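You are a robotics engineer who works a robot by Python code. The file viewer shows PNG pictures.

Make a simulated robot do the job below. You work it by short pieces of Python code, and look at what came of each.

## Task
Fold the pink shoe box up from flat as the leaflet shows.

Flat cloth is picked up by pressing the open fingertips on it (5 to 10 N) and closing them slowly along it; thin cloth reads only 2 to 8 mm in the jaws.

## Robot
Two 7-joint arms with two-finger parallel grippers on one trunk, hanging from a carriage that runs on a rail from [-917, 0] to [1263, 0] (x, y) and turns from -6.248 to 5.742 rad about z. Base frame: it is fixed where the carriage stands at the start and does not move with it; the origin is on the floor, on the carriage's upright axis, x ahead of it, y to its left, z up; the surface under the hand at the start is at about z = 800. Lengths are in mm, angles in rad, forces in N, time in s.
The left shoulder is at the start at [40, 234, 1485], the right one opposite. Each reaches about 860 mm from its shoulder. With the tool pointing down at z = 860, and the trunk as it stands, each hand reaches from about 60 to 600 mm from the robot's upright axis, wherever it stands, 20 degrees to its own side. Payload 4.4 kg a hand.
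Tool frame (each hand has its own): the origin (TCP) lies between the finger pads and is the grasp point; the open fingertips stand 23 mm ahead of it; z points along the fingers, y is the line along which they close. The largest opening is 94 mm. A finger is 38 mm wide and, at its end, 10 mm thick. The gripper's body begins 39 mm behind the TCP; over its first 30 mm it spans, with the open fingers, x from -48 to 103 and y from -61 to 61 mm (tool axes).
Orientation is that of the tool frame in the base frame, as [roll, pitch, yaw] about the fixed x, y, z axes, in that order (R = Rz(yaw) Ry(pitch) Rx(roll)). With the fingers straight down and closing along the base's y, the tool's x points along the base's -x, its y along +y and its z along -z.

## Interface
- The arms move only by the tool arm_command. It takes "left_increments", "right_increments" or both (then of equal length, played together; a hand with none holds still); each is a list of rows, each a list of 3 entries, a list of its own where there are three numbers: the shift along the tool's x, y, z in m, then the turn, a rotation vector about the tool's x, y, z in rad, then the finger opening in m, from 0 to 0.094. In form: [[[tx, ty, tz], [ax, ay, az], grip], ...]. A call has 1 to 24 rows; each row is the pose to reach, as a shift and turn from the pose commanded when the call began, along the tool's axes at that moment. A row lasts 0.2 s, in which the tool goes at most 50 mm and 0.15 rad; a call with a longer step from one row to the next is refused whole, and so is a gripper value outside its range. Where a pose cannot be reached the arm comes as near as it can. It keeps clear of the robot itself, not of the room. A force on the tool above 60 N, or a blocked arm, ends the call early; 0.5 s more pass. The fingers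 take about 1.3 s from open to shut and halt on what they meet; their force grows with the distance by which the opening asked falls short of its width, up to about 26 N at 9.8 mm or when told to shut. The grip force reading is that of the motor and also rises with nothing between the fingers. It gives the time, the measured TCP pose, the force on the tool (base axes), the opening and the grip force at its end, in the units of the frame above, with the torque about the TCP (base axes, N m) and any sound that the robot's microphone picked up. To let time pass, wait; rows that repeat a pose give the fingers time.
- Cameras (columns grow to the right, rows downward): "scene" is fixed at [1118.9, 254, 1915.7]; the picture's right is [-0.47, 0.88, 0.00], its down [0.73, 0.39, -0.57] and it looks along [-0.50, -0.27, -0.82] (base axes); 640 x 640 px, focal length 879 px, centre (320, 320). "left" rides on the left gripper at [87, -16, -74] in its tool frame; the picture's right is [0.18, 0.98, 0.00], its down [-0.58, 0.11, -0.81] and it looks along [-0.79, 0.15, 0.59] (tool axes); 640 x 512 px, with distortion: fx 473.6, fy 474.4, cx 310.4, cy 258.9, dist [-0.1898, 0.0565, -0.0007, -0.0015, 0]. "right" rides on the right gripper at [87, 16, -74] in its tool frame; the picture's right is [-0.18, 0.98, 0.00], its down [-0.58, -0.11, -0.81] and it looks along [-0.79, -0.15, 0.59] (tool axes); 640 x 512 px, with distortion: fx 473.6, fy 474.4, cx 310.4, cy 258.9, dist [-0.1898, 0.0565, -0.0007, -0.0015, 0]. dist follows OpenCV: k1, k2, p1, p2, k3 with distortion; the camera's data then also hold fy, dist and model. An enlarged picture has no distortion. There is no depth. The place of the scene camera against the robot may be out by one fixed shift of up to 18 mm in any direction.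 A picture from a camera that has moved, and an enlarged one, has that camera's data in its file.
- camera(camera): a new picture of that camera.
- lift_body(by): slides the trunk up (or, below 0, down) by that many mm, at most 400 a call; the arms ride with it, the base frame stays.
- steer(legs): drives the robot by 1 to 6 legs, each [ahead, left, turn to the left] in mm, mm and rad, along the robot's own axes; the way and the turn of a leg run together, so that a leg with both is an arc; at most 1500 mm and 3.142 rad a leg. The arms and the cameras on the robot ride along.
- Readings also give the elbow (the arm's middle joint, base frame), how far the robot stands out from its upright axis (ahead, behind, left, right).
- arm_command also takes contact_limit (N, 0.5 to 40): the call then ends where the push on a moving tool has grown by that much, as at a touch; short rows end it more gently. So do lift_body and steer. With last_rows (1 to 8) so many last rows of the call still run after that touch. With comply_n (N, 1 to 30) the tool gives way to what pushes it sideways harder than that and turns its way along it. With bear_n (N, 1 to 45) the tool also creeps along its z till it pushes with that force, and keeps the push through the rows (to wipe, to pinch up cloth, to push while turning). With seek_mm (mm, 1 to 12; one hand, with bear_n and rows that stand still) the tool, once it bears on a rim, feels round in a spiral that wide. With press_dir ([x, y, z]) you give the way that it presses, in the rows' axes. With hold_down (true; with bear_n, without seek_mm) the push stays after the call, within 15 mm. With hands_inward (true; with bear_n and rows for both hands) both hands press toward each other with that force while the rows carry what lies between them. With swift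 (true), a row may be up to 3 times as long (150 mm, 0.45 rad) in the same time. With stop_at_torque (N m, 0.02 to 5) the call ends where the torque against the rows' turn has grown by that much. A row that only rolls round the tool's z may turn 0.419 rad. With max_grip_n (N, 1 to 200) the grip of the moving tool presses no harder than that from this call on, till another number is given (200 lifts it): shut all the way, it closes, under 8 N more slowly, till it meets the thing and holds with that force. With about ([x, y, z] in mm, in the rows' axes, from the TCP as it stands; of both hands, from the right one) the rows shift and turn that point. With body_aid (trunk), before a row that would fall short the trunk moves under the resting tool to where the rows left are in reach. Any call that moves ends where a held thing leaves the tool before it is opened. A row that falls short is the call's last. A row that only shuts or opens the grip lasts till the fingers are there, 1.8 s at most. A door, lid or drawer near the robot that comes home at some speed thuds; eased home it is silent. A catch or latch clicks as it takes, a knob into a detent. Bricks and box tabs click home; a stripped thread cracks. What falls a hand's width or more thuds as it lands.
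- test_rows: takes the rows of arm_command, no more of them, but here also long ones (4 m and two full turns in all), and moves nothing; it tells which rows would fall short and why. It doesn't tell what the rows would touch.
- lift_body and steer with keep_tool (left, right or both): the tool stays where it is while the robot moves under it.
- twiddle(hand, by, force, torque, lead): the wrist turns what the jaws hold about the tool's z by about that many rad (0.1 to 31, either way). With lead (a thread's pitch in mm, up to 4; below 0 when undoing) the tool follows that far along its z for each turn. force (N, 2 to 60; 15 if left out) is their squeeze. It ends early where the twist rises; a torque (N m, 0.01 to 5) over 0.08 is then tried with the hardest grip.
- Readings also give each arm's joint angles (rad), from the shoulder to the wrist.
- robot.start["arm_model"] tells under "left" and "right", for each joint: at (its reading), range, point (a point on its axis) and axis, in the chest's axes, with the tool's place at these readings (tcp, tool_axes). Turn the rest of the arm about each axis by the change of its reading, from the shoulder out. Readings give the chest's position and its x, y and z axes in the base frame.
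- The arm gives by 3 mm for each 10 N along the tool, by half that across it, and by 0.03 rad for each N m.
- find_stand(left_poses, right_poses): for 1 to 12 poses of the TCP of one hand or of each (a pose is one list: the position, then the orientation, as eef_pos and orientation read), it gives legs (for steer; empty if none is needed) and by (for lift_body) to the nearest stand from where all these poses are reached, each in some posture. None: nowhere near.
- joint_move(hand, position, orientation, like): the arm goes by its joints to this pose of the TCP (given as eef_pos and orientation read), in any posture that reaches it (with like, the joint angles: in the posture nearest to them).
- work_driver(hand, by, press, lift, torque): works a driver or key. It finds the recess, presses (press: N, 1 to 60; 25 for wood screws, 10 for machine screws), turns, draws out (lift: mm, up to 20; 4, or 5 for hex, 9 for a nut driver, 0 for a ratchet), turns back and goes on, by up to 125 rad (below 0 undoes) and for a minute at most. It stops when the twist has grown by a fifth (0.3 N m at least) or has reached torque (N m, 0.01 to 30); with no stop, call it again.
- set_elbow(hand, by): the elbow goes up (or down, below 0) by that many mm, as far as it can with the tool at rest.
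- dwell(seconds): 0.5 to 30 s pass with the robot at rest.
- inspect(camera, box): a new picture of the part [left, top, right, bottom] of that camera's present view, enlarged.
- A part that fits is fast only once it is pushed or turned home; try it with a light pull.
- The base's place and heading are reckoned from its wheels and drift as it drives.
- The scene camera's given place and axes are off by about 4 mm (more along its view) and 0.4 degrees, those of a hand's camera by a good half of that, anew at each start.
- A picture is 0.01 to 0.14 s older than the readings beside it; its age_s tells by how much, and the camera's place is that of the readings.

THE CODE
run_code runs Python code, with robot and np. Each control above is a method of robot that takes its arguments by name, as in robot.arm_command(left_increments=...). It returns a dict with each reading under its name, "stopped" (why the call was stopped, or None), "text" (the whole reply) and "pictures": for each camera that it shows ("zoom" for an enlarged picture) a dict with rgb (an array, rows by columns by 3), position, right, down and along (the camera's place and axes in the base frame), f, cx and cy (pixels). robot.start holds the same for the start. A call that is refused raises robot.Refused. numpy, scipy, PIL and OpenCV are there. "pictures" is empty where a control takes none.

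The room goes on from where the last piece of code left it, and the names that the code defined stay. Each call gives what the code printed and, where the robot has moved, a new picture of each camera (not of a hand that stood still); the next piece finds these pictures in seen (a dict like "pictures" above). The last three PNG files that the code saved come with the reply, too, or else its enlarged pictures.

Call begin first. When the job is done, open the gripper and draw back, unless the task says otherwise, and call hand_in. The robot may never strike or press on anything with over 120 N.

Request:
begin()

```text
The code runs in /workdir/runs/start0.
clock: 0.0
left_eef_pos: [440.1, 81.9, 1065.6]
left_orientation: [3.141, 0.001, -3.14]
left_ft_force: [0.3, -0.3, -0.1]
left_ft_torque: [0.01, 0.0, -0.03]
left_gripper_width: 94.0
left_gripper_force: 0.0
left_joint angles: [0.211, -0.106, -0.328, 1.742, -0.033, -1.976, 0.33]
left_elbow: [148.4, 184.9, 1129.1]
right_eef_pos: [365.6, -259.5, 1087.1]
right_orientation: [3.139, -0.001, 3.14]
right_ft_force: [-0.1, -0.4, 0.0]
right_ft_torque: [-0.04, -0.04, 0.0]
right_gripper_width: 93.7
right_gripper_force: 0.3
right_joint angles: [0.031, 0.408, -0.232, 2.105, 0.449, -1.998, 0.435]
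right_elbow: [83.9, -378.3, 1138.5]
trunk travel left (down, up): [-622.0, 148.0]
robot x, y, heading: [-2.2, -0.4, 0.005]
stands out: [491.0, 94.0, 297.0, 450.0]
chest position: [-0.3, 0.3, 1484.8]
chest axes: [[1.0, 0.0, 0.0], [0.0, 1.0, 0.0], [0.0, 0.0, 1.0]]
at 0 s; pictures: scene, right, left
```

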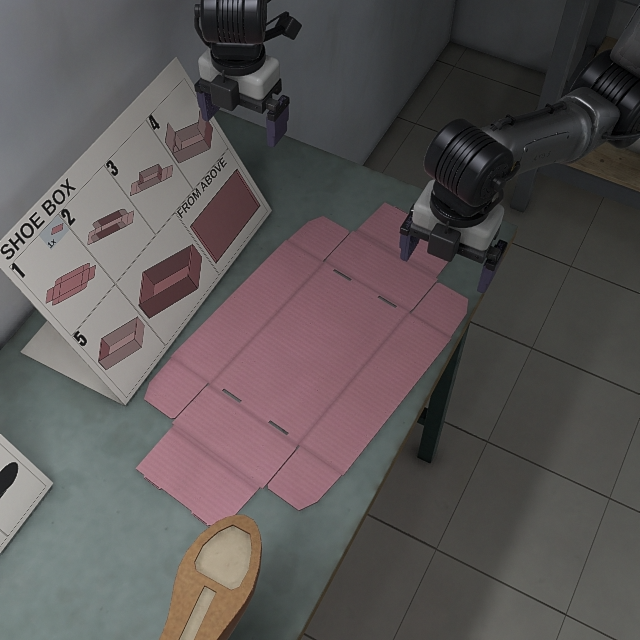

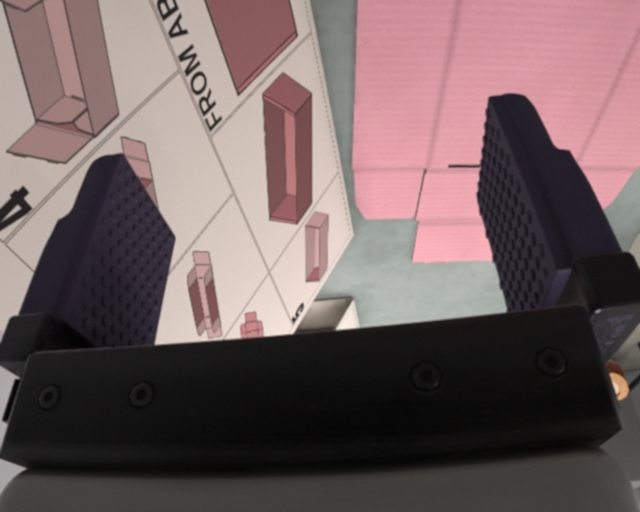

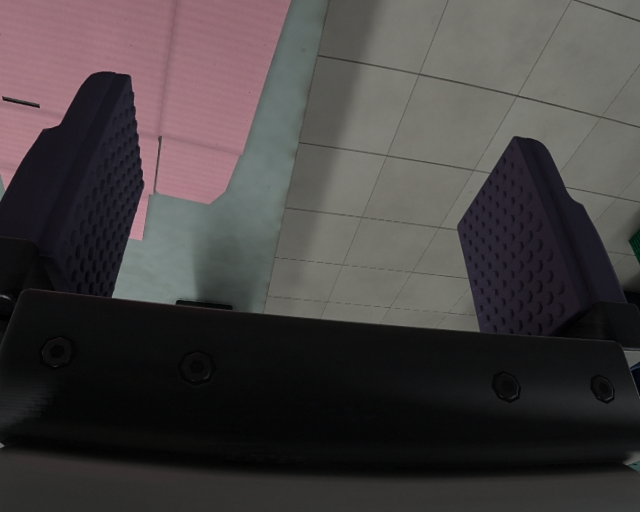

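```python
from PIL import Image
import os
print(os.getcwd())
print(robot.start.keys())
for k,v in robot.start['pictures'].items():
    print(k,{a:(b if a!='rgb' else b.shape) for a,b in v.items()})
print(robot.start['arm_model'])
r=robot.inspect(camera='scene',box=[0,50,290,410])
r=robot.inspect(camera='scene',box=[20,170,160,310])
r=robot.inspect(camera='scene',box=[120,90,270,240])
```

```text
/workdir/runs/start0
dict_keys(['stopped', 'text', 'clock', 'left_eef_pos', 'left_orientation', 'left_ft_force', 'left_ft_torque', 'left_gripper_width', 'left_gripper_force', 'left_joint angles', 'left_elbow', 'right_eef_pos', 'right_orientation', 'right_ft_force', 'right_ft_torque', 'right_gripper_width', 'right_gripper_force', 'right_joint angles', 'right_elbow', 'trunk travel left (down, up)', 'robot x, y, heading', 'stands out', 'chest position', 'chest axes', 'pictures', 'arm_model'])
scene {'position': array([1118.9,  254. , 1915.7]), 'right': array([-0.4714,  0.8819,  0.    ]), 'down': array([ 0.7275,  0.3889, -0.5652]), 'along': array([-0.4985, -0.2665, -0.8249]), 'f': 879.2, 'cx': 320.0, 'cy': 320.0, 'age_s': 0.108, 'rgb': (640, 640, 3)}
right {'position': array([ 280.3, -243. , 1161.5]), 'right': array([ 0.1833,  0.983 , -0.0015]), 'down': array([ 0.5813, -0.1072,  0.8066]), 'along': array([ 0.7928, -0.1488, -0.591 ]), 'f': 473.6, 'cx': 310.4, 'cy': 258.9, 'fy': 474.4, 'dist': array([-0.1898,  0.0565, -0.0007, -0.0015,  0.    ]), 'model': 'radial', 'age_s': 0.029, 'rgb': (512, 640, 3)}
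left {'position': array([ 354.3,   66.2, 1138.3]), 'right': array([-0.1835,  0.983 ,  0.0013]), 'down': array([0.5825, 0.1077, 0.8056]), 'along': array([ 0.7919,  0.1486, -0.5924]), 'f': 473.6, 'cx': 310.4, 'cy': 258.9, 'fy': 474.4, 'dist': array([-0.1898,  0.0565, -0.0007, -0.0015,  0.    ]), 'model': 'radial', 'age_s': 0.052, 'rgb': (512, 640, 3)}
{'left': {'at': [0.21118, -0.10681, -0.32847, 1.74131, -0.03368, -1.97536, 0.33022], 'range': [[-1.15192, 2.96706], [-0.40143, 2.56563], [-2.56563, 2.56563], [0.03491, 2.51327], [-2.86234, 2.86234], [-2.00713, 2.00713], [-3.00197, 3.00197]], 'point': [[40.0, 161.4, 0.0], [40.0, 234.4, 0.0], [63.4, 222.4, -109.2], [146.8, 184.4, -356.8], [248.6, 148.4, -344.6], [441.1, 82.4, -257.4], [441.1, 82.4, -312.4]], 'axis': [[0.0, -1.0, 0.0], [0.9778, 0.0, 0.2096], [-0.2084, 0.1066, 0.9722], [-0.3366, -0.9411, 0.031], [-0.8696, 0.2981, -0.3936], [-0.3243, -0.946, 0.0], [0.0001, 0.0, 1.0]], 'slides': [False, False, False, False, False, False, False], 'tcp': [441.1, 82.4, -419.4], 'tool_axes': [[-1.0, 0.0, 0.0001], [0.0, 1.0, 0.0], [-0.0001, 0.0, -1.0]]}, 'right': {'at': [0.03211, 0.40911, -0.23143, 2.10504, 0.4482, -1.9991, 0.43546], 'range': [[-1.15192, 2.96706], [-0.40143, 2.56563], [-2.56563, 2.56563], [0.03491, 2.51327], [-2.86234, 2.86234], [-2.00713, 2.00713], [-3.00197, 3.00197]], 'point': [[40.0, -161.4, 0.0], [40.0, -234.3, 0.0], [43.3, -279.0, -103.0], [81.5, -376.7, -345.3], [183.8, -344.1, -327.7], [366.3, -259.2, -235.7], [366.3, -259.2, -290.7]], 'axis': [[0.0, -1.0, 0.0], [-0.9995, 0.0, -0.0321], [0.0294, -0.3977, -0.917], [0.2169, -0.893, 0.3943], [0.8248, 0.3837, 0.4153], [0.4217, -0.9067, 0.0001], [0.0, 0.0, -1.0]], 'slides': [False, False, False, False, False, False, False], 'tcp': [366.4, -259.2, -397.7], 'tool_axes':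 [[-1.0, 0.0, 0.0], [0.0, 1.0, 0.0], [0.0, 0.0, -1.0]]}}
at 0 s; pictures: 002_zoom.png, 003_zoom.png, 004_zoom.png
```

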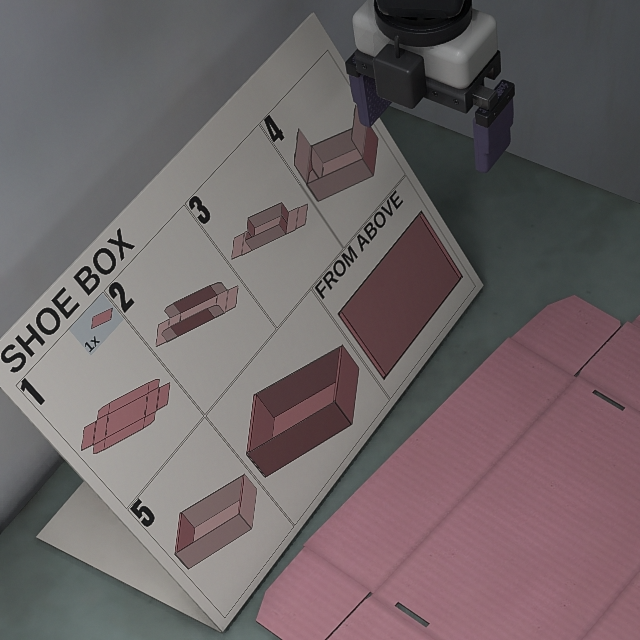

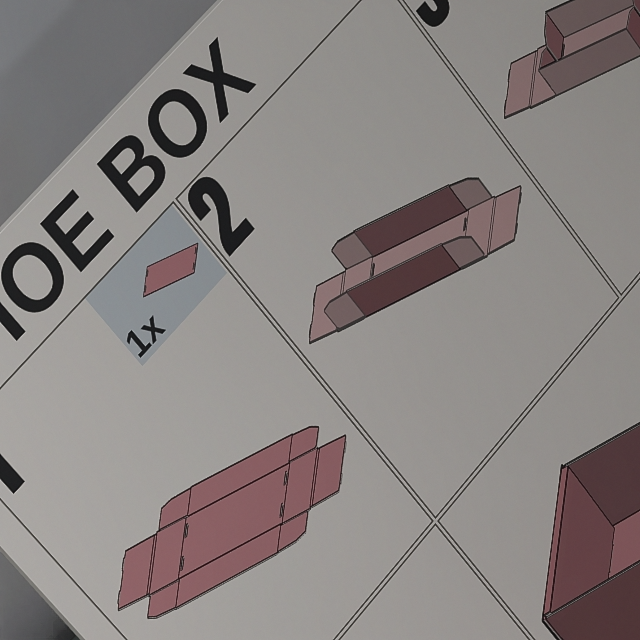

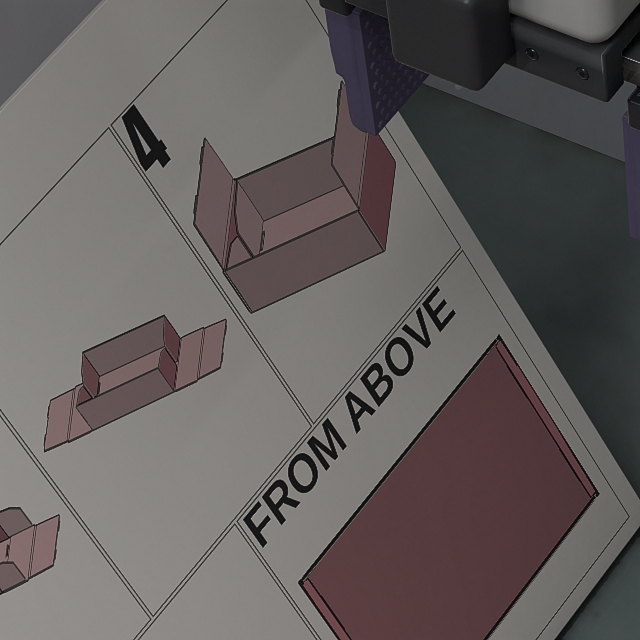

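```python
r=robot.inspect(camera='scene',box=[120,340,340,560]); Z1=r['pictures']['zoom']
r=robot.inspect(camera='scene',box=[270,180,490,400]); Z2=r['pictures']['zoom']
r=robot.inspect(camera='scene',box=[80,230,230,380])
for Z in (Z1,Z2): print({a:(b if a!='rgb' else b.shape) for a,b in Z.items()})
```

```text
{'position': array([1118.9,  254. , 1915.7]), 'right': array([-0.4714,  0.8819,  0.    ]), 'down': array([ 0.7275,  0.3889, -0.5652]), 'along': array([-0.4985, -0.2665, -0.8249]), 'f': 2557.7, 'cx': 581.8, 'cy': -58.2, 'age_s': 0.108, 'rgb': (640, 640, 3)}
{'position': array([1118.9,  254. , 1915.7]), 'right': array([-0.4714,  0.8819,  0.    ]), 'down': array([ 0.7275,  0.3889, -0.5652]), 'along': array([-0.4985, -0.2665, -0.8249]), 'f': 2557.7, 'cx': 145.5, 'cy': 407.3, 'age_s': 0.108, 'rgb': (640, 640, 3)}
at 0 s; pictures: 005_zoom.png, 006_zoom.png, 007_zoom.png
```

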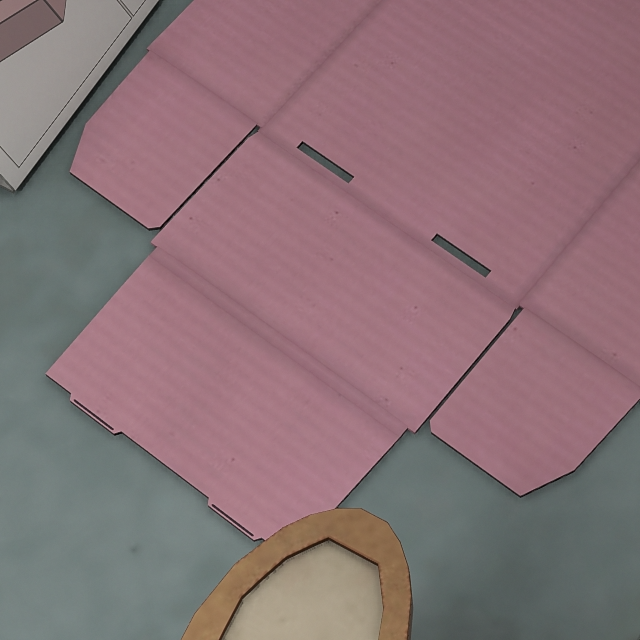

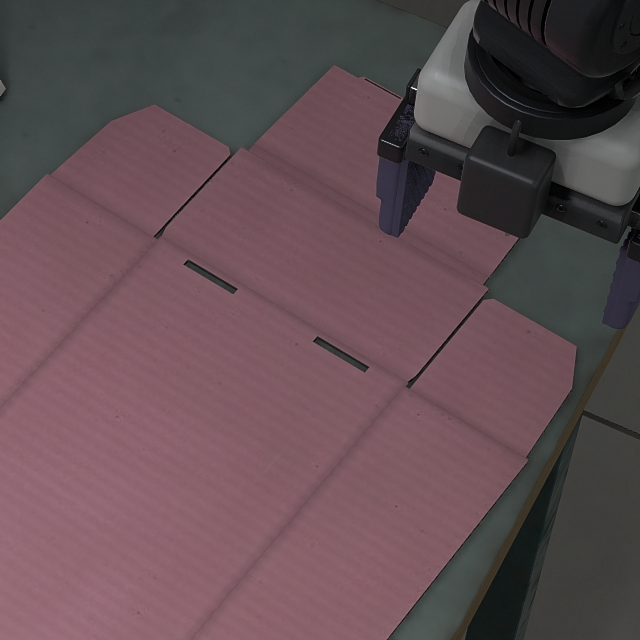

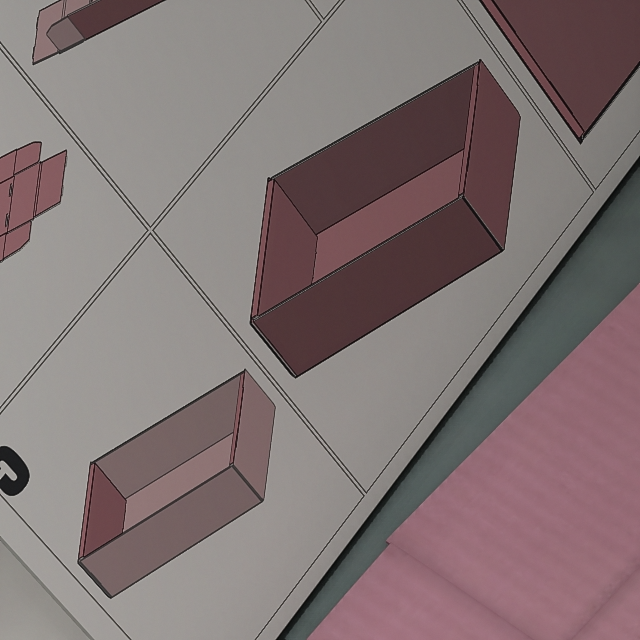

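```python
import cv2, time
from scipy.spatial.transform import Rotation as Rot
np.set_printoptions(precision=1,suppress=True,linewidth=160)
def proj(P,c):
    P=np.asarray(P,float); d=P-c['position']
    x=d@c['right']; y=d@c['down']; z=d@c['along']
    x=x/z;y=y/z
    if 'dist' in c and c['dist'] is not None:
        k1,k2,p1,p2,k3=c['dist']; r2=x*x+y*y; rad=1+k1*r2+k2*r2*r2+k3*r2**3
        x,y=x*rad+2*p1*x*y+p2*(r2+2*x*x), y*rad+p1*(r2+2*y*y)+2*p2*x*y
    return np.stack([c['cx']+c['f']*x,c['cy']+c.get('fy',c['f'])*y],-1)
def ray(u,v,c):
    x=(u-c['cx'])/c['f']; y=(v-c['cy'])/c.get('fy',c['f'])
    if 'dist' in c and c['dist'] is not None:
        p=cv2.undistortPointsIter(np.array([[[u,v]]],float),np.array([[c['f'],0,c['cx']],[0,c['fy'],c['cy']],[0,0,1]]),np.array(c['dist']),None,None,(3,50,1e-9))
        x,y=p[0,0]
    d=c['along']+x*c['right']+y*c['down']; return d/np.linalg.norm(d)
def onz(u,v,c,z=800):
    d=ray(u,v,c); return c['position']+d*(z-c['position'][2])/d[2]
def topview(c,x0,x1,y0,y1,z=800,s=1.0,grid=50,name='top.png'):
    # image: right = +x, up = +y
    xs=np.arange(x0,x1,1/s); ys=np.arange(y1,y0,-1/s)
    X,Y=np.meshgrid(xs,ys); uv=proj(np.stack([X,Y,np.full_like(X,z)],-1),c).astype(np.float32)
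    im=cv2.remap(c['rgb'],uv[...,0],uv[...,1],cv2.INTER_CUBIC).copy()
    if grid:
        ov=im.copy()
        for x in range(int(np.ceil(x0/grid)*grid),int(x1),grid):
            cv2.line(ov,(int((x-x0)*s),0),(int((x-x0)*s),im.shape[0]),(255,255,0),1); cv2.putText(im,str(x),(int((x-x0)*s)+2,12),0,0.4,(255,255,0),1);cv2.putText(ov,str(x),(int((x-x0)*s)+2,12),0,0.4,(255,255,0),1)
        for y in range(int(np.ceil(y0/grid)*grid),int(y1),grid):
            cv2.line(ov,(0,int((y1-y)*s)),(im.shape[1],int((y1-y)*s)),(255,255,0),1); cv2.putText(im,str(y),(2,int((y1-y)*s)-2),0,0.4,(255,255,0),1);cv2.putText(ov,str(y),(2,int((y1-y)*s)-2),0,0.4,(255,255,0),1)
        im=cv2.addWeighted(im,0.75,ov,0.25,0)
    if name: Image.fromarray(im).save(name)
    return im
S0=robot.start['pictures']['scene']
topview(S0,0,1200,-600,250,s=1.0)
for n,(u,v) in dict(corner1=(258,127),corner2=(520,308),flapA_out=(148,50),flapA_t1=(85,125),flapA_t2=(70,173),flapA_t3=(151,229),endw1=(151,243),endw2=(416,432),inner1=(47,375),tab1=(69,400),tab1b=(115,434),slot1a=(301,143),slot1b=(353,178),slot1c=(297,148),slot2a=(436,234),slot2b=(491,271),flapB_t3=(431,431),flapB_t2=(521,495),flapB_t1=(574,470),inner2=(407,430)).items(): print(n,onz(u,v,Z1,803))
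for n,(u,v) in dict(corner3=(157,237),corner4=(409,386),side_out=(50,174),side_out2=(528,460),endw=(240,149),endw2=(487,287),inner=(334,65),slot=(188,260),slotb=(238,288),slot2=(317,337),slot2b=(368,367),flap1=(230,152),flap2=(155,105),flap3=(576,346)).items(): print(n,onz(u,v,Z2,803))
```

```text
corner1 [ 622.7 -195.8  803. ]
corner2 [648.5 -31.1 803. ]
flapA_out [ 610.6 -269.9  803. ]
flapA_t1 [ 662.7 -273.1  803. ]
flapA_t2 [ 689. -264.  803.]
flapA_t3 [ 696.3 -211.2  803. ]
endw1 [ 702.7 -206.9  803. ]
endw2 [727.2 -43.  803. ]
inner1 [ 784.5 -211.4  803. ]
tab1 [ 790.1 -194.9  803. ]
tab1b [ 794.2 -166.2  803. ]
slot1a [ 620.4 -171.9  803. ]
slot1b [ 625.2 -138.6  803. ]
slot1c [ 623.7 -172.1  803. ]
slot2a [632.9 -86.7 803. ]
slot2b [637.8 -53.1 803. ]
flapB_t3 [723.5 -37.1 803. ]
flapB_t2 [731.3  15.1 803. ]
flapB_t1 [709.1  30.8 803. ]
inner2 [728.3 -47.3 803. ]
corner3 [ 342.9 -153.7  803. ]
corner4 [368.5  11.3 803. ]
side_out [ 331.5 -227.9  803. ]
side_out2 [382.   85.6 803. ]
endw [ 264.8 -141.9  803. ]
endw2 [288.7  21.2 803. ]
inner [ 182.4 -122.5  803. ]
slot [ 349.  -131.1  803. ]
slotb [353.2 -98.2 803. ]
slot2 [362.6 -45.8 803. ]
slot2b [367.6 -13.1 803. ]
flap1 [ 269.4 -145.9  803. ]
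flap2 [ 258.5 -199.8  803. ]
flap3 [302.5  79.3 803. ]
at 0 s; pictures: top.png
```

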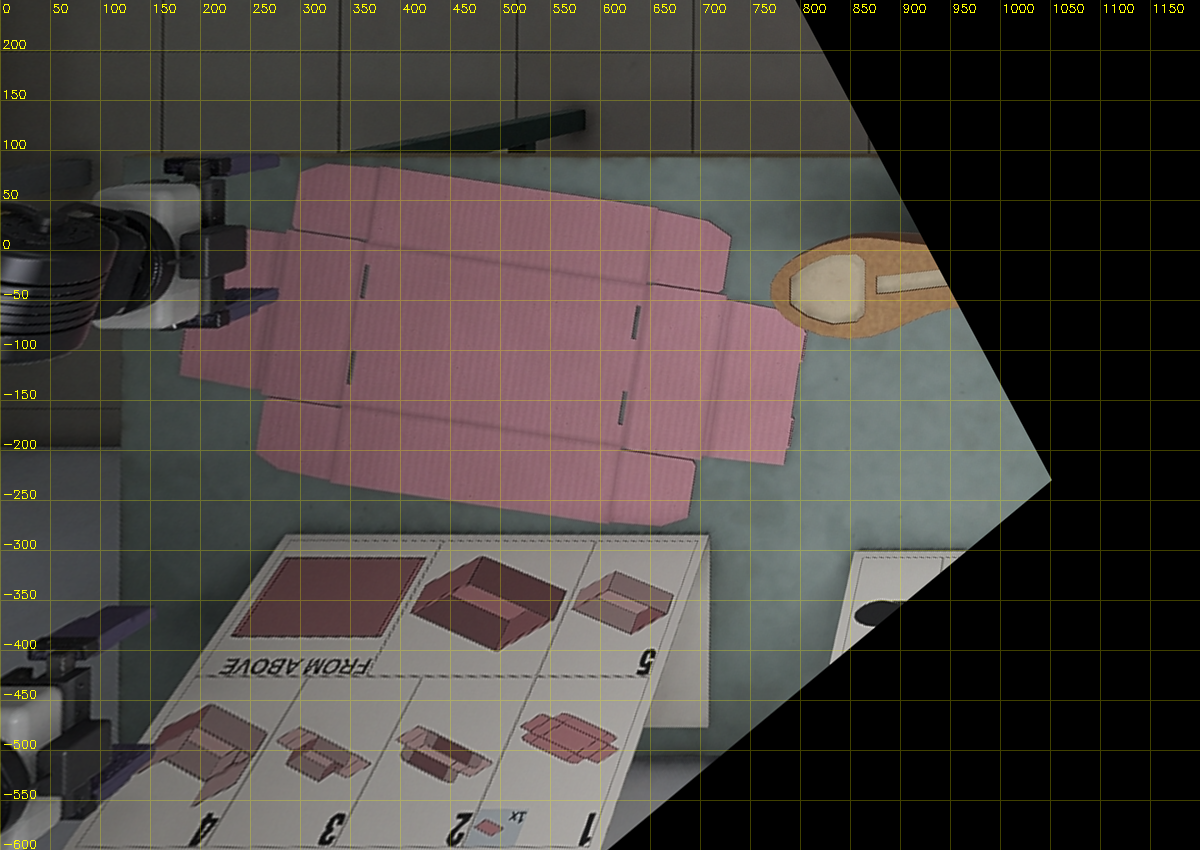

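```python
d=ray(178,58,S0); print('leaflet top', S0['position']+d*(285-S0['position'][0])/d[0])
for uv in [(126,404),(271,211),(21,352)]: print(onz(*uv,S0,800))
print(robot.start['text'])
print([m for m in dir(robot) if not m.startswith('_')])
r=robot.inspect(camera='right',box=[340,100,520,280])
r=robot.inspect(camera='left',box=[100,80,300,320])
r=robot.inspect(camera='scene',box=[130,480,300,640])
```

```text
leaflet top [ 285.  -430.7 1059.2]
[ 706.4 -284.2  800. ]
[ 287.6 -283.8  800. ]
[ 707.6 -474.8  800. ]
clock: 0.0
left_eef_pos: [440.1, 81.9, 1065.6]
left_orientation: [3.141, 0.001, -3.14]
left_ft_force: [0.3, -0.3, -0.1]
left_ft_torque: [0.01, 0.0, -0.03]
left_gripper_width: 94.0
left_gripper_force: 0.0
left_joint angles: [0.211, -0.106, -0.328, 1.742, -0.033, -1.976, 0.33]
left_elbow: [148.4, 184.9, 1129.1]
right_eef_pos: [365.6, -259.5, 1087.1]
right_orientation: [3.139, -0.001, 3.14]
right_ft_force: [-0.1, -0.4, 0.0]
right_ft_torque: [-0.04, -0.04, 0.0]
right_gripper_width: 93.7
right_gripper_force: 0.3
right_joint angles: [0.031, 0.408, -0.232, 2.105, 0.449, -1.998, 0.435]
right_elbow: [83.9, -378.3, 1138.5]
trunk travel left (down, up): [-622.0, 148.0]
robot x, y, heading: [-2.2, -0.4, 0.005]
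stands out: [491.0, 94.0, 297.0, 450.0]
chest position: [-0.3, 0.3, 1484.8]
chest axes: [[1.0, 0.0, 0.0], [0.0, 1.0, 0.0], [0.0, 0.0, 1.0]]
['Refused', 'start']
at 0 s; pictures: 008_zoom.png, 009_zoom.png, 010_zoom.png
```

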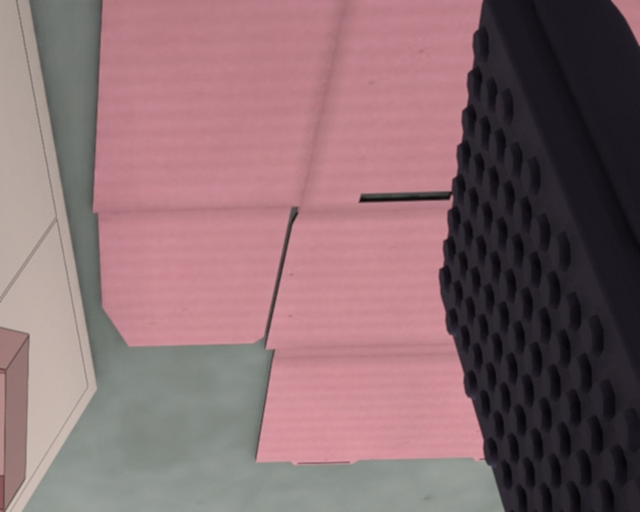

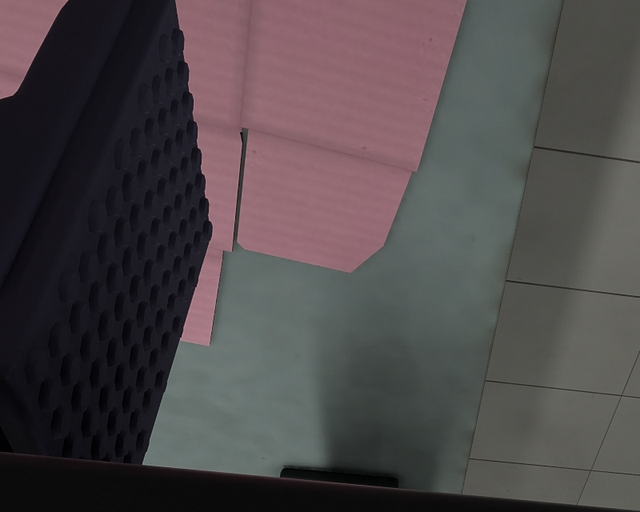

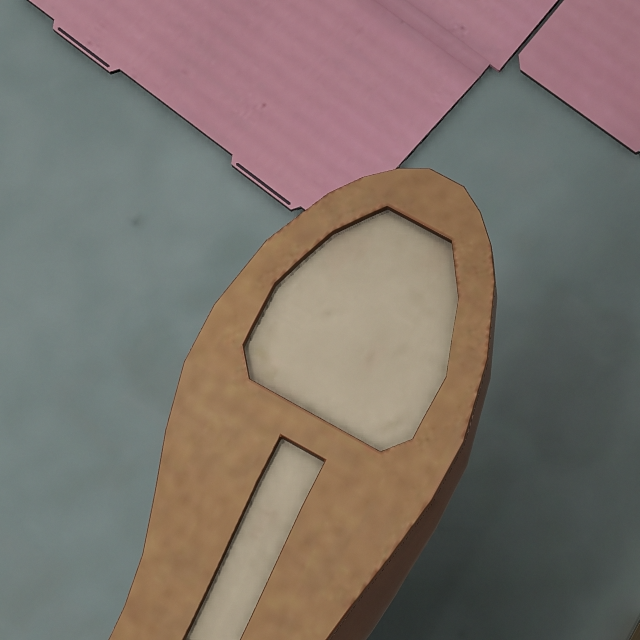

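```python
LAST=dict(robot.start)
def upd(r):
    for k,v in r.items():
        if k!='pictures': LAST[k]=v
    return r
def pose(h):
    return np.array(LAST[h+'_eef_pos'],float), Rot.from_euler('xyz',LAST[h+'_orientation']).as_matrix()
GR={'left':94.,'right':94.}
RD=np.diag([-1.,1,-1])
def Rz(a): return Rot.from_euler('z',a,degrees=True).as_matrix()
def Rx(a): return Rot.from_euler('x',a,degrees=True).as_matrix()
def Ry(a): return Rot.from_euler('y',a,degrees=True).as_matrix()
def interp(p0,R0,g0,wps,ds=30,da=0.1):
    out=[]
    for w in wps:
        p,R,g=w[:3]
        p=np.array(p0 if p is None else p,float); R=R0 if R is None else R; g=g0 if g is None else g
        rv=Rot.from_matrix(R0.T@R).as_rotvec()
        n=max(1,int(np.ceil(np.linalg.norm(p-p0)/ds-1e-6)),int(np.ceil(np.linalg.norm(rv)/da-1e-6)))
        if len(w)>3: n=max(n,w[3])
        for i in range(1,n+1):
            t=i/n; out.append((p0+(p-p0)*t,R0@Rot.from_rotvec(rv*t).as_matrix(),g))
        p0,R0,g0=p,R,g
    return out
def rows(p0,R0,pts):
    return [[(R0.T@(p-p0)/1000).tolist(),Rot.from_matrix(R0.T@R).as_rotvec().tolist(),float(np.clip(g/1000,0,0.094))] for p,R,g in pts]
def st(hs=('left','right')):
    for h in hs:
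        p,R=pose(h)
        print(h[0].upper(),'p',p,'tip',p+23*R[:,2],'z',np.round(R[:,2],2).tolist(),'y',np.round(R[:,1],2).tolist(),'F',LAST[h+'_ft_force'],'T',LAST[h+'_ft_torque'],'w',LAST[h+'_gripper_width'],LAST[h+'_gripper_force'],'elb',LAST[h+'_elbow'],'q',np.round(LAST[h+'_joint angles'],2).tolist())
KNOWN=('clock','left_','right_','trunk travel','robot x','stands out','chest ','at ')
def extra(r):
    t=[l for l in r['text'].split('\n') if not l.startswith(KNOWN)]
    last=r['text'].split('\n')[-1]
    if t or r.get('stopped') or ';' in last.split('pictures')[0][:-2]: print('  >>',r.get('stopped'),t,last)
def go(left=None,right=None,ds=30,da=0.1,test=False,quiet=False,**kw):
    plan={};base={}
    for h,w in (('left',left),('right',right)):
        if w is None: continue
        if isinstance(w,tuple): w=[w]
        base[h]=pose(h); plan[h]=interp(*base[h],GR[h],w,ds,da)
    n=max(len(v) for v in plan.values())
    for h in plan: plan[h]+= [plan[h][-1]]*(n-len(plan[h]))
    if test:
        idx=np.unique(np.round(np.linspace(0,n-1,min(n,24))).astype(int))
        r=robot.test_rows(**{h+'_increments':rows(*base[h],[plan[h][i] for i in idx]) for h in plan}); print(r['text']); return r
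    for i in range(0,n,24):
        a={h+'_increments':rows(*base[h],plan[h][i:i+24]) for h in plan}
        r=upd(robot.arm_command(**a,**kw)); extra(r)
        for h in plan:
            e=plan[h][i:i+24][-1]; base[h]=(e[0],e[1]); GR[h]=e[2]
        if r.get('stopped'): break
    if not quiet: st(list(plan))
    return r
def tcp(tip,R): return np.array(tip,float)-23*R[:,2]
def tipof(h):
    p,R=pose(h); return p+23*R[:,2]
r=upd(robot.lift_body(by=40)); extra(r); st()
go(left=([330,90,1000],RD,0),right=([330,-110,1000],RD,0),test=True)
```

```text
L p [ 440.9   82.9 1103.6] tip [ 440.9   82.9 1080.6] z [0.0, 0.0, -1.0] y [-0.0, 1.0, 0.0] F [0.1, -0.1, 0.5] T [-0.02, 0.04, 0.02] w 94.0 0.0 elb [145.8, 187.6, 1167.1] q [0.21, -0.1, -0.33, 1.74, -0.03, -1.97, 0.33]
R p [ 366.  -259.3 1126.3] tip [ 366.  -259.2 1103.3] z [-0.0, 0.0, -1.0] y [0.0, 1.0, 0.0] F [-0.1, 0.6, 0.0] T [0.03, 0.01, 0.0] w 93.7 0.1 elb [81.1, -376.6, 1180.8] q [0.03, 0.41, -0.23, 2.1, 0.45, -2.0, 0.43]
every row is in reach
at 1 s; pictures: scene, right, left
```

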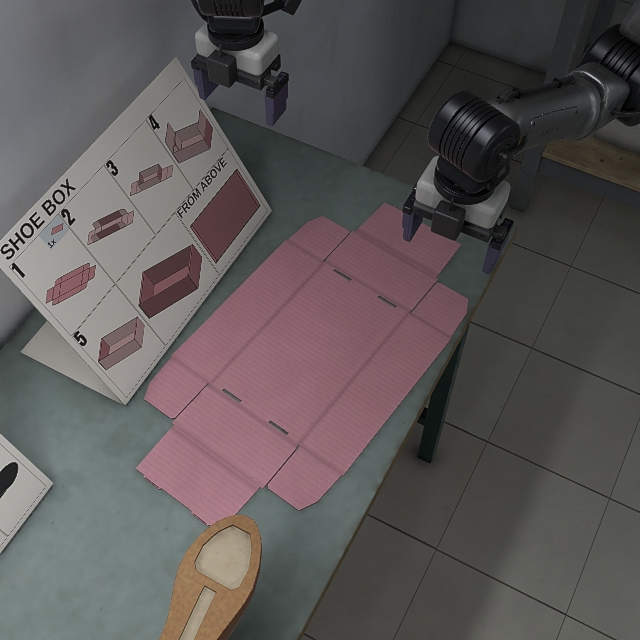

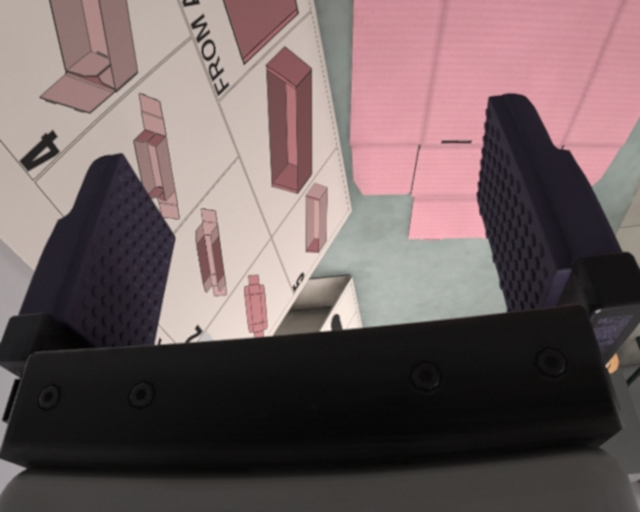

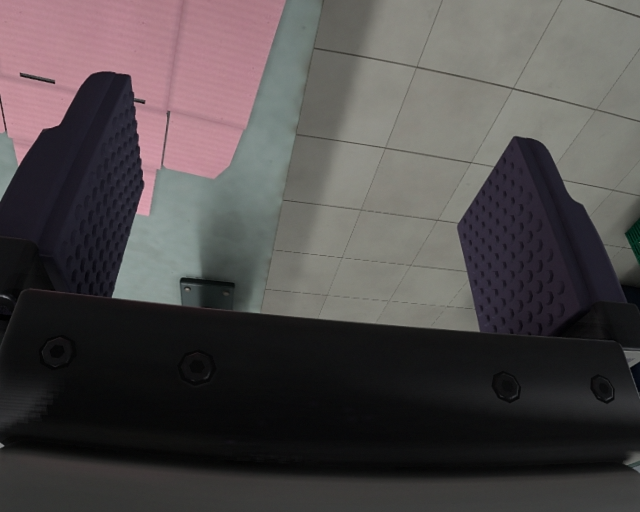

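```python
go(left=([400,70,950],RD,0),right=([330,-130,950],RD,94))
r=robot.camera(camera='scene'); S=r['pictures']['scene']
for h in ('left','right'):
    uv=proj(tipof(h)+[0,0,30],S); print(uv)
    robot.inspect(camera='scene',box=[int(uv[0]-55),int(uv[1]-60),int(uv[0]+55),int(uv[1]+50)])
```

```text
>> None ["left joints allow a turn about the tool's z of: [4.538, -0.349]", "right joints allow a turn about the tool's z of: [1.571, -4.887]"] chest axes: [[1.0, 0.0, 0.0], [0.0, 1.0, 0.0001], [0.0, -0.0001, 1.0]]
L p [399.9  68.4 952.2] tip [399.9  68.3 929.2] z [0.0, -0.0, -1.0] y [-0.0, 1.0, -0.0] F [0.4, 0.5, 1.2] T [-0.02, 0.0, 0.02] w 0.1 13.6 elb [99.8, 189.4, 1157.1] q [0.08, -0.09, -0.36, 1.43, -0.05, -1.53, 0.37]
R p [ 332.2 -128.8  951.1] tip [ 332.2 -128.7  928.1] z [-0.0, 0.0, -1.0] y [0.0, 1.0, 0.0] F [-0.4, 0.0, -0.7] T [0.0, 0.01, 0.04] w 93.7 0.1 elb [53.0, -301.8, 1156.4] q [-0.03, 0.22, -0.56, 1.68, 0.17, -1.54, 0.57]
[448.7 279.8]
[342.8 196.8]
at 3 s; pictures: scene, right, left, 016_zoom.png, 017_zoom.png
```

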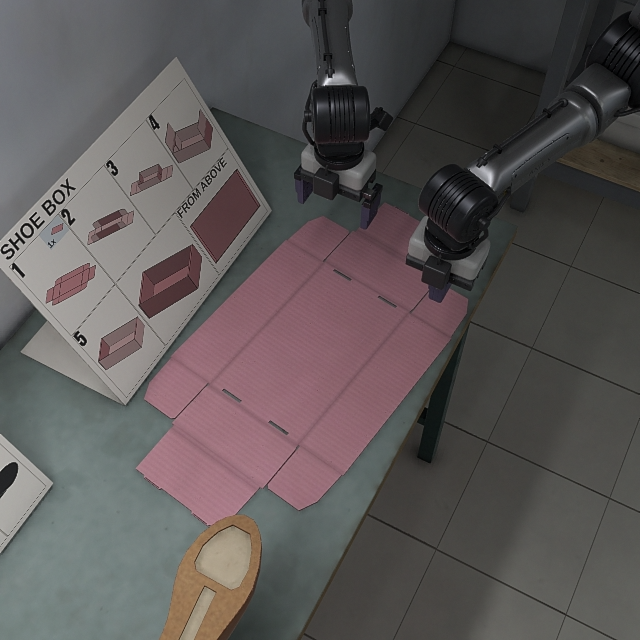

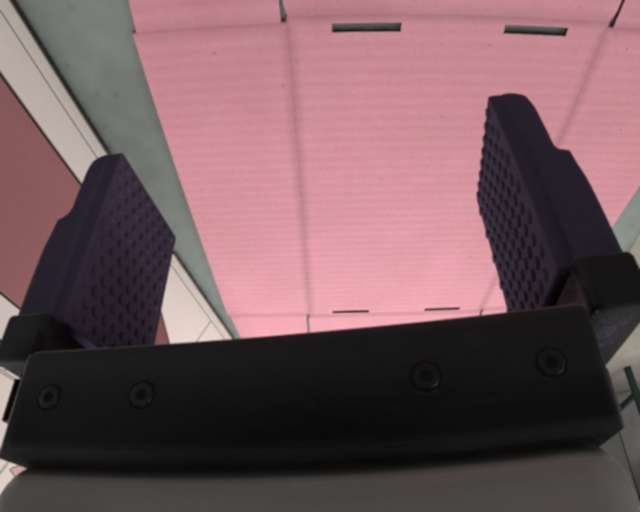

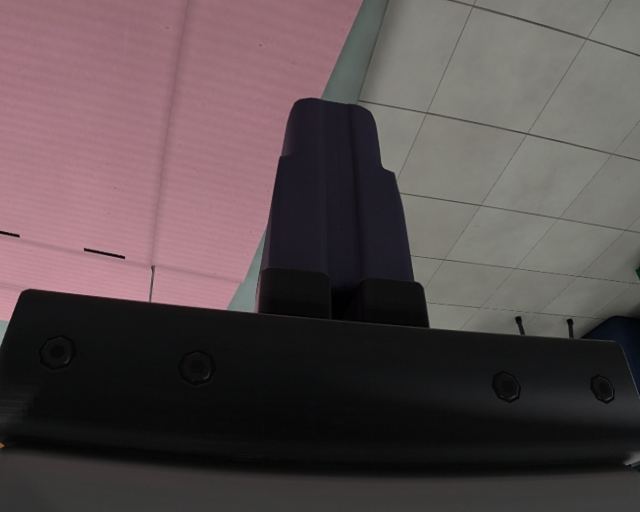

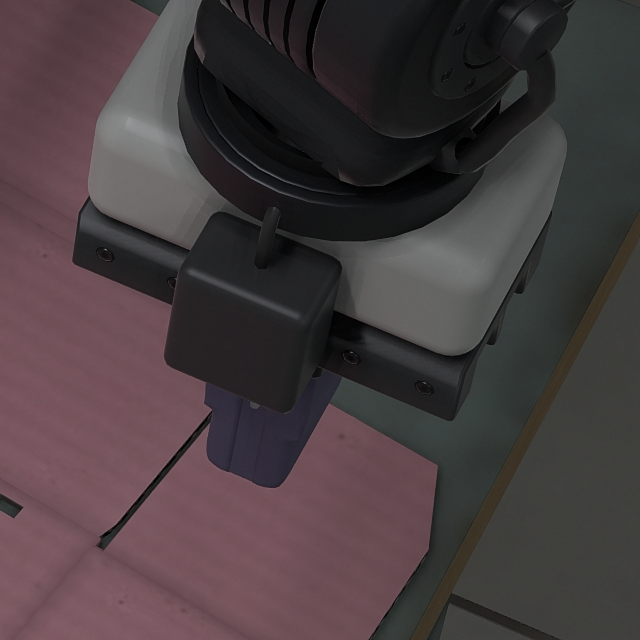

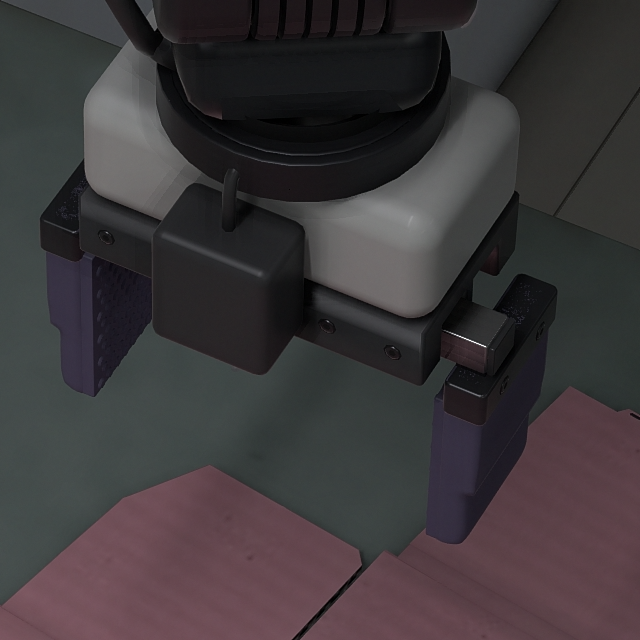

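```python
def extra(r):
    t=[l for l in r['text'].split('\n') if not l.startswith(KNOWN) and 'joints allow' not in l]
    if t or r.get('stopped'): print('  >>',r.get('stopped'),t)
cR=seen['right']; cL=seen['left']
for n,uv in dict(s1a=(332,26),s1b=(401,27),s2a=(505,29),s2b=(567,32),c3=(284,21),c4=(612,25),sideout=(134,32),far1a=(333,311.5),far1b=(369,311),far2a=(425,309.5),far2b=(459,308.5)).items(): print(n,onz(*uv,cR,801))
for n,uv in dict(far2a=(84,251),far2b=(125,256.5),c2=(153.5,266),edge=(388,0),edge2=(358,100)).items(): print(n,onz(*uv,cL,801))
go(left=([430,-20,850],RD,0),right=([330,-190,1000],RD,0))
go(left=([430,-20,815],RD,0),ds=4,contact_limit=3)
r=upd(robot.dwell(seconds=0.5)); st(['left'])
```

```text
s1a [ 356.3 -123.   801. ]
s1b [362.3 -89.3 801. ]
s2a [370.1 -36.4 801. ]
s2b [375.1  -2.8 801. ]
c3 [ 349.4 -145.7  801. ]
c4 [373.3  21.3 801. ]
sideout [ 338.4 -221.   801. ]
far1a [ 631.3 -163.6  801. ]
far1b [ 636.9 -129.9  801. ]
far2a [644.8 -76.8 801. ]
far2b [649.8 -44.  801. ]
far2a [637.5 -76.  801. ]
far2b [638.5 -41.8 801. ]
c2 [647.5 -18.8 801. ]
edge [401.6 105.8 801. ]
edge2 [460.7 106.3 801. ]
L p [428.6 -18.6 847.2] tip [428.6 -18.5 824.2] z [0.0, 0.0, -1.0] y [0.0, 1.0, 0.0] F [-0.2, -0.1, -0.8] T [0.03, 0.01, 0.0] w 0.1 13.7 elb [227.8, 135.4, 1214.3] q [0.48, -0.21, -0.85, 0.49, 0.28, -0.98, 0.69]
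R p [ 329.6 -189.5 1000.1] tip [ 329.8 -189.7  977.1] z [0.01, -0.01, -1.0] y [-0.0, 1.0, -0.01] F [0.2, -0.5, -0.3] T [-0.01, 0.0, 0.0] w 0.0 10.4 elb [44.8, -343.7, 1167.7] q [-0.07, 0.34, -0.47, 1.88, 0.26, -1.64, 0.53]
  >> None ['left hand out of reach, approached as far as the arm can: row 5 (row 5: the arm is stretched; short by 5.0 mm and 0.0 rad)']
L p [429.6 -18.9 835.8] tip [429.6 -18.8 812.8] z [0.0, 0.0, -1.0] y [0.0, 1.0, 0.0] F [0.1, 0.8, -0.1] T [0.0, 0.03, 0.0] w 0.1 13.4 elb [246.2, 106.7, 1235.2] q [0.57, -0.27, -1.02, 0.26, 0.47, -0.84, 0.67]
L p [429.3 -18.7 835.7] tip [429.3 -18.6 812.7] z [0.0, 0.0, -1.0] y [0.0, 1.0, 0.0] F [-0.9, -0.4, 0.7] T [0.01, 0.0, 0.0] w 0.1 13.8 elb [246.2, 106.7, 1235.2] q [0.57, -0.27, -1.02, 0.26, 0.47, -0.84, 0.67]
at 8 s; pictures: scene, right, left
```

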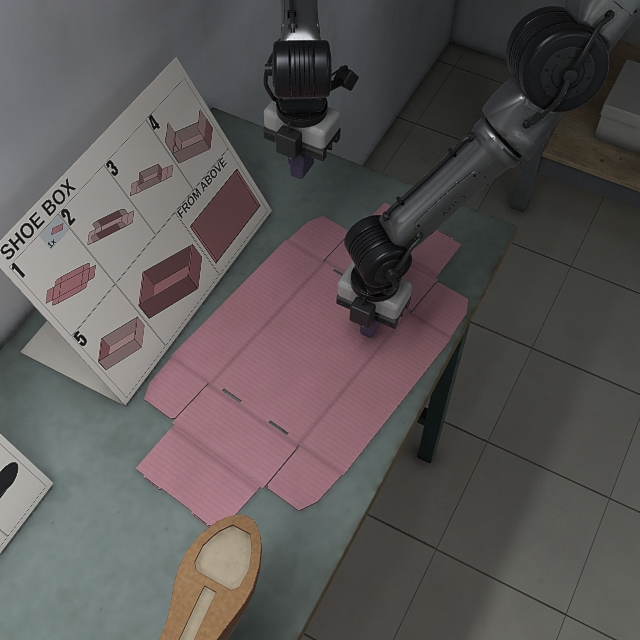

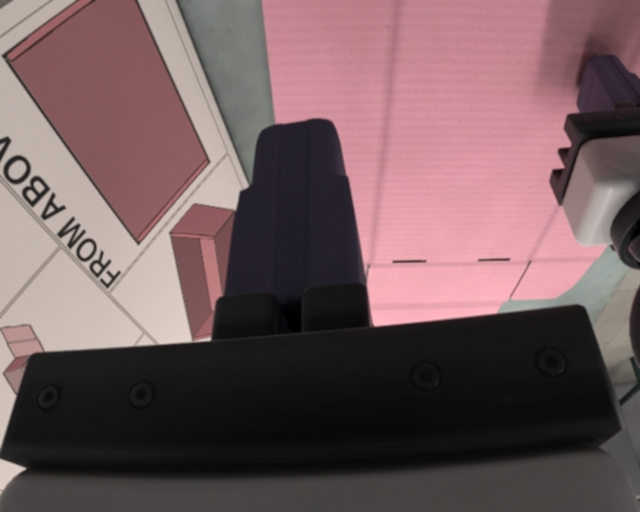

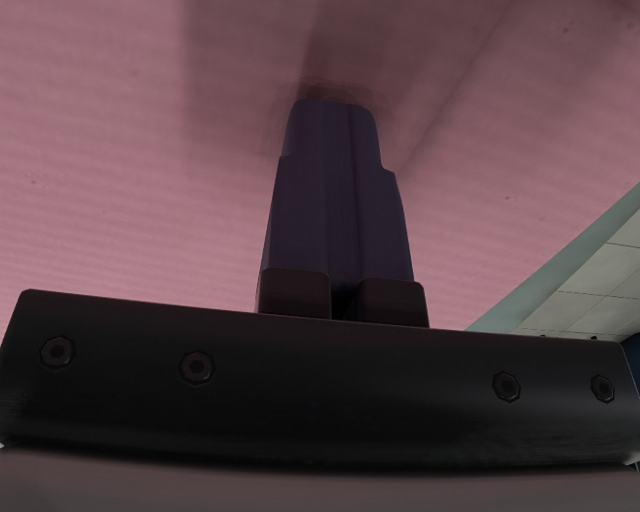

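```python
AM=robot.start['arm_model']
def fk(h,q,chest=None):
    m=AM[h]; T=np.eye(4); pts=[]
    for i in range(7):
        a=np.array(m['axis'][i]); a=a/np.linalg.norm(a); p=np.array(m['point'][i])
        pts.append(T[:3,:3]@p+T[:3,3])
        R=Rot.from_rotvec(a*(q[i]-m['at'][i])).as_matrix(); E=np.eye(4); E[:3,:3]=R; E[:3,3]=p-R@p
        T=T@E
    p=T[:3,:3]@np.array(m['tcp'])+T[:3,3]; R=T[:3,:3]@np.array(m['tool_axes']).T
    cp,cR=chest if chest is not None else (np.array(LAST['chest position']),np.array(LAST['chest axes']).T)
    return cp+cR@p,cR@R,np.array([cp+cR@x for x in pts])
for h in ('left','right'):
    p,R,pts=fk(h,LAST[h+'_joint angles']); print(p,pose(h)[0],pts[3],LAST[h+'_elbow'])
go(left=([400,20,1000],RD,94))
Rl=Ry(-25)@RD
go(left=([430,20,1020],Rl,94),test=True)
```

```text
[427.4 -18.6 836. ] [429.3 -18.7 835.7] [ 243.2  109.3 1235.8] [246.2, 106.7, 1235.2]
[ 328.3 -189.6 1000.8] [ 329.6 -189.2 1000. ] [  40.9 -347.2 1167.2] [40.4, -344.8, 1165.0]
L p [399.1  24.2 998.4] tip [399.1  24.2 975.4] z [0.0, -0.0, -1.0] y [0.0, 1.0, -0.0] F [-0.5, -0.9, 0.3] T [0.01, 0.01, 0.03] w 94.1 0.0 elb [225.6, 297.9, 1202.8] q [0.48, 0.24, -1.14, 1.51, 0.54, -1.52, 1.04]
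every row is in reach
at 10 s; pictures: scene, left
```

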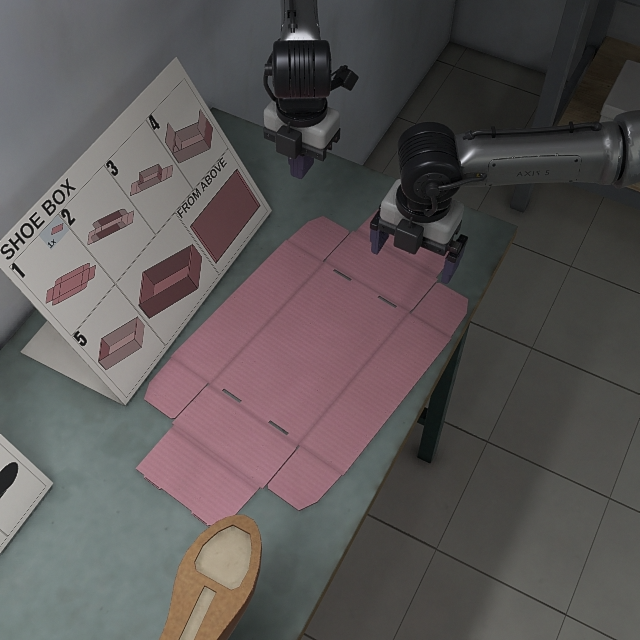

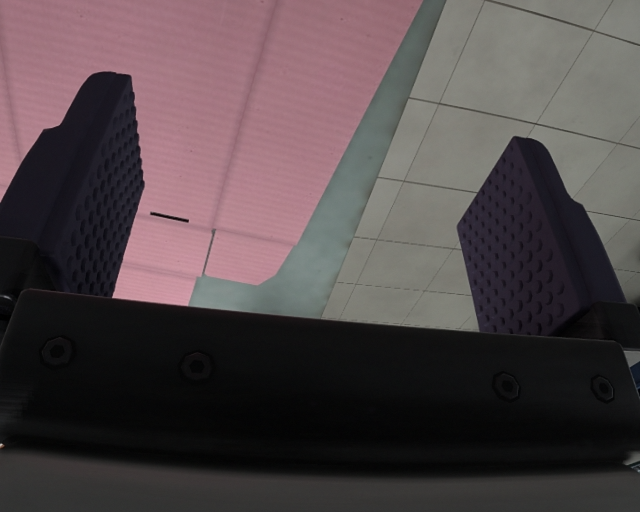

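```python
go(left=([430,20,1020],Ry(-32)@RD,94))
```

```text
L p [ 431.    15.9 1022.7] tip [ 443.2   15.9 1003.2] z [0.53, -0.0, -0.85] y [0.0, 1.0, 0.0] F [0.7, -0.1, 0.2] T [0.01, 0.0, 0.02] w 94.1 0.0 elb [209.5, 313.9, 1200.9] q [0.45, 0.29, -1.25, 1.65, -0.01, -1.34, 1.26]
at 12 s; pictures: scene, left
```

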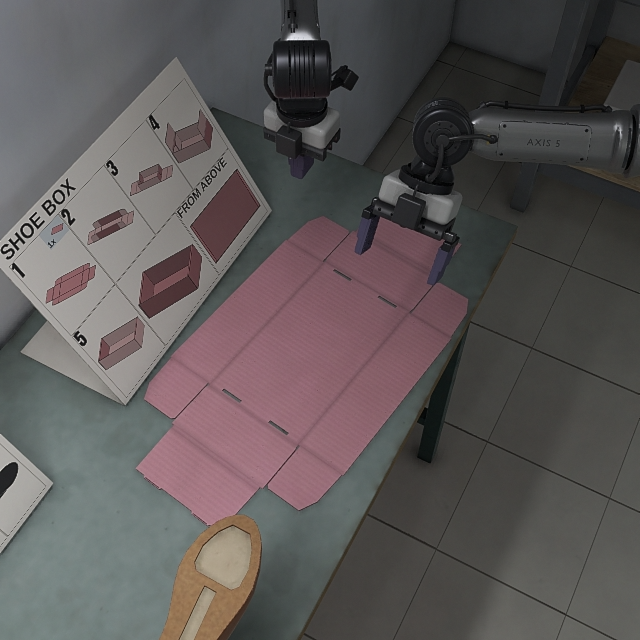

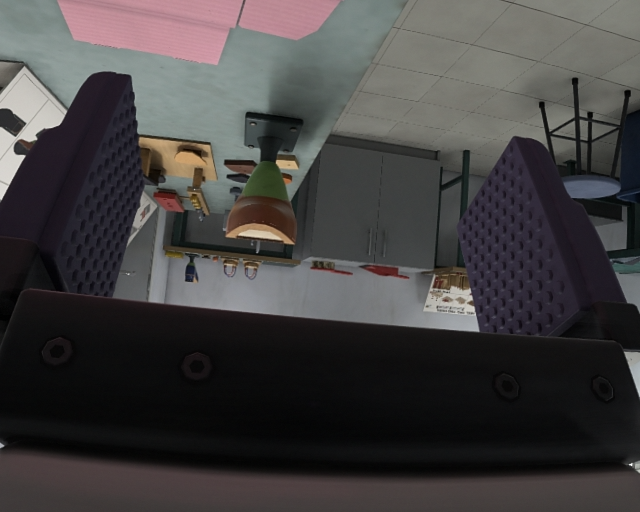

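```python
def tri(obs):
    A=np.zeros((3,3));b=np.zeros(3);L=[]
    for uv,c in obs:
        d=ray(uv[0],uv[1],c); M=np.eye(3)-np.outer(d,d); A+=M; b+=M@c['position']; L.append((M,c['position']))
    P=np.linalg.solve(A,b); return P,[round(float(np.linalg.norm(M@(P-p))),1) for M,p in L]
cL=seen['left']; S=dict(seen['scene']); S['position']=S['position']+[7,9,0]
print(tri([((262,230),cL),((238,517),S)]))
print(onz(246,113,cL,810),onz(303,119,cL,810))
go(left=([250,80,980],RD,94),right=([250,-110,980],RD,0))
r=upd(robot.steer(legs=[[200,0,0]])); extra(r)
r=upd(robot.lift_body(by=-20)); extra(r)
st(); print(LAST['robot x, y, heading'],LAST['chest position'],LAST['chest axes'])
```

```text
(array([836.5,  12.4, 971. ]), [8.9, 8.9])
[907.2 -13.5 810. ] [900.4  60.3 810. ]
L p [247.7  80.6 978.7] tip [247.7  80.6 955.7] z [0.0, -0.0, -1.0] y [-0.0, 1.0, -0.0] F [-0.2, 0.1, -0.4] T [0.0, 0.01, 0.01] w 94.1 0.0 elb [132.5, 382.3, 1190.6] q [0.24, 0.48, -1.25, 1.89, 0.38, -1.51, 1.24]
R p [ 247.9 -110.6  980.9] tip [ 247.8 -110.7  957.9] z [-0.0, -0.01, -1.0] y [0.0, 1.0, -0.01] F [0.8, 0.3, 0.7] T [0.0, 0.0, 0.0] w 0.0 20.3 elb [-14.9, -307.0, 1160.3] q [-0.21, 0.24, -0.61, 1.93, 0.07, -1.62, 0.65]
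L p [446.6  81.7 959. ] tip [446.6  81.7 936. ] z [-0.0, 0.0, -1.0] y [-0.01, 1.0, 0.0] F [-0.5, -0.1, 0.1] T [0.02, -0.02, 0.0] w 94.1 0.0 elb [328.7, 381.5, 1172.9] q [0.24, 0.48, -1.25, 1.88, 0.38, -1.51, 1.24]
R p [ 445.6 -111.2  961.4] tip [ 445.5 -111.3  938.4] z [-0.0, -0.01, -1.0] y [-0.0, 1.0, -0.01] F [0.8, 0.3, -0.4] T [-0.01, 0.01, 0.01] w 0.0 20.6 elb [187.6, -308.9, 1138.8] q [-0.21, 0.24, -0.61, 1.93, 0.07, -1.62, 0.65]
[194.5, 2.5, -0.002] [197.6, -0.2, 1505.0] [[1.0, 0.0024, 0.0], [-0.0024, 1.0, 0.0], [0.0, 0.0, 1.0]]
at 17 s; pictures: scene, right, left
```

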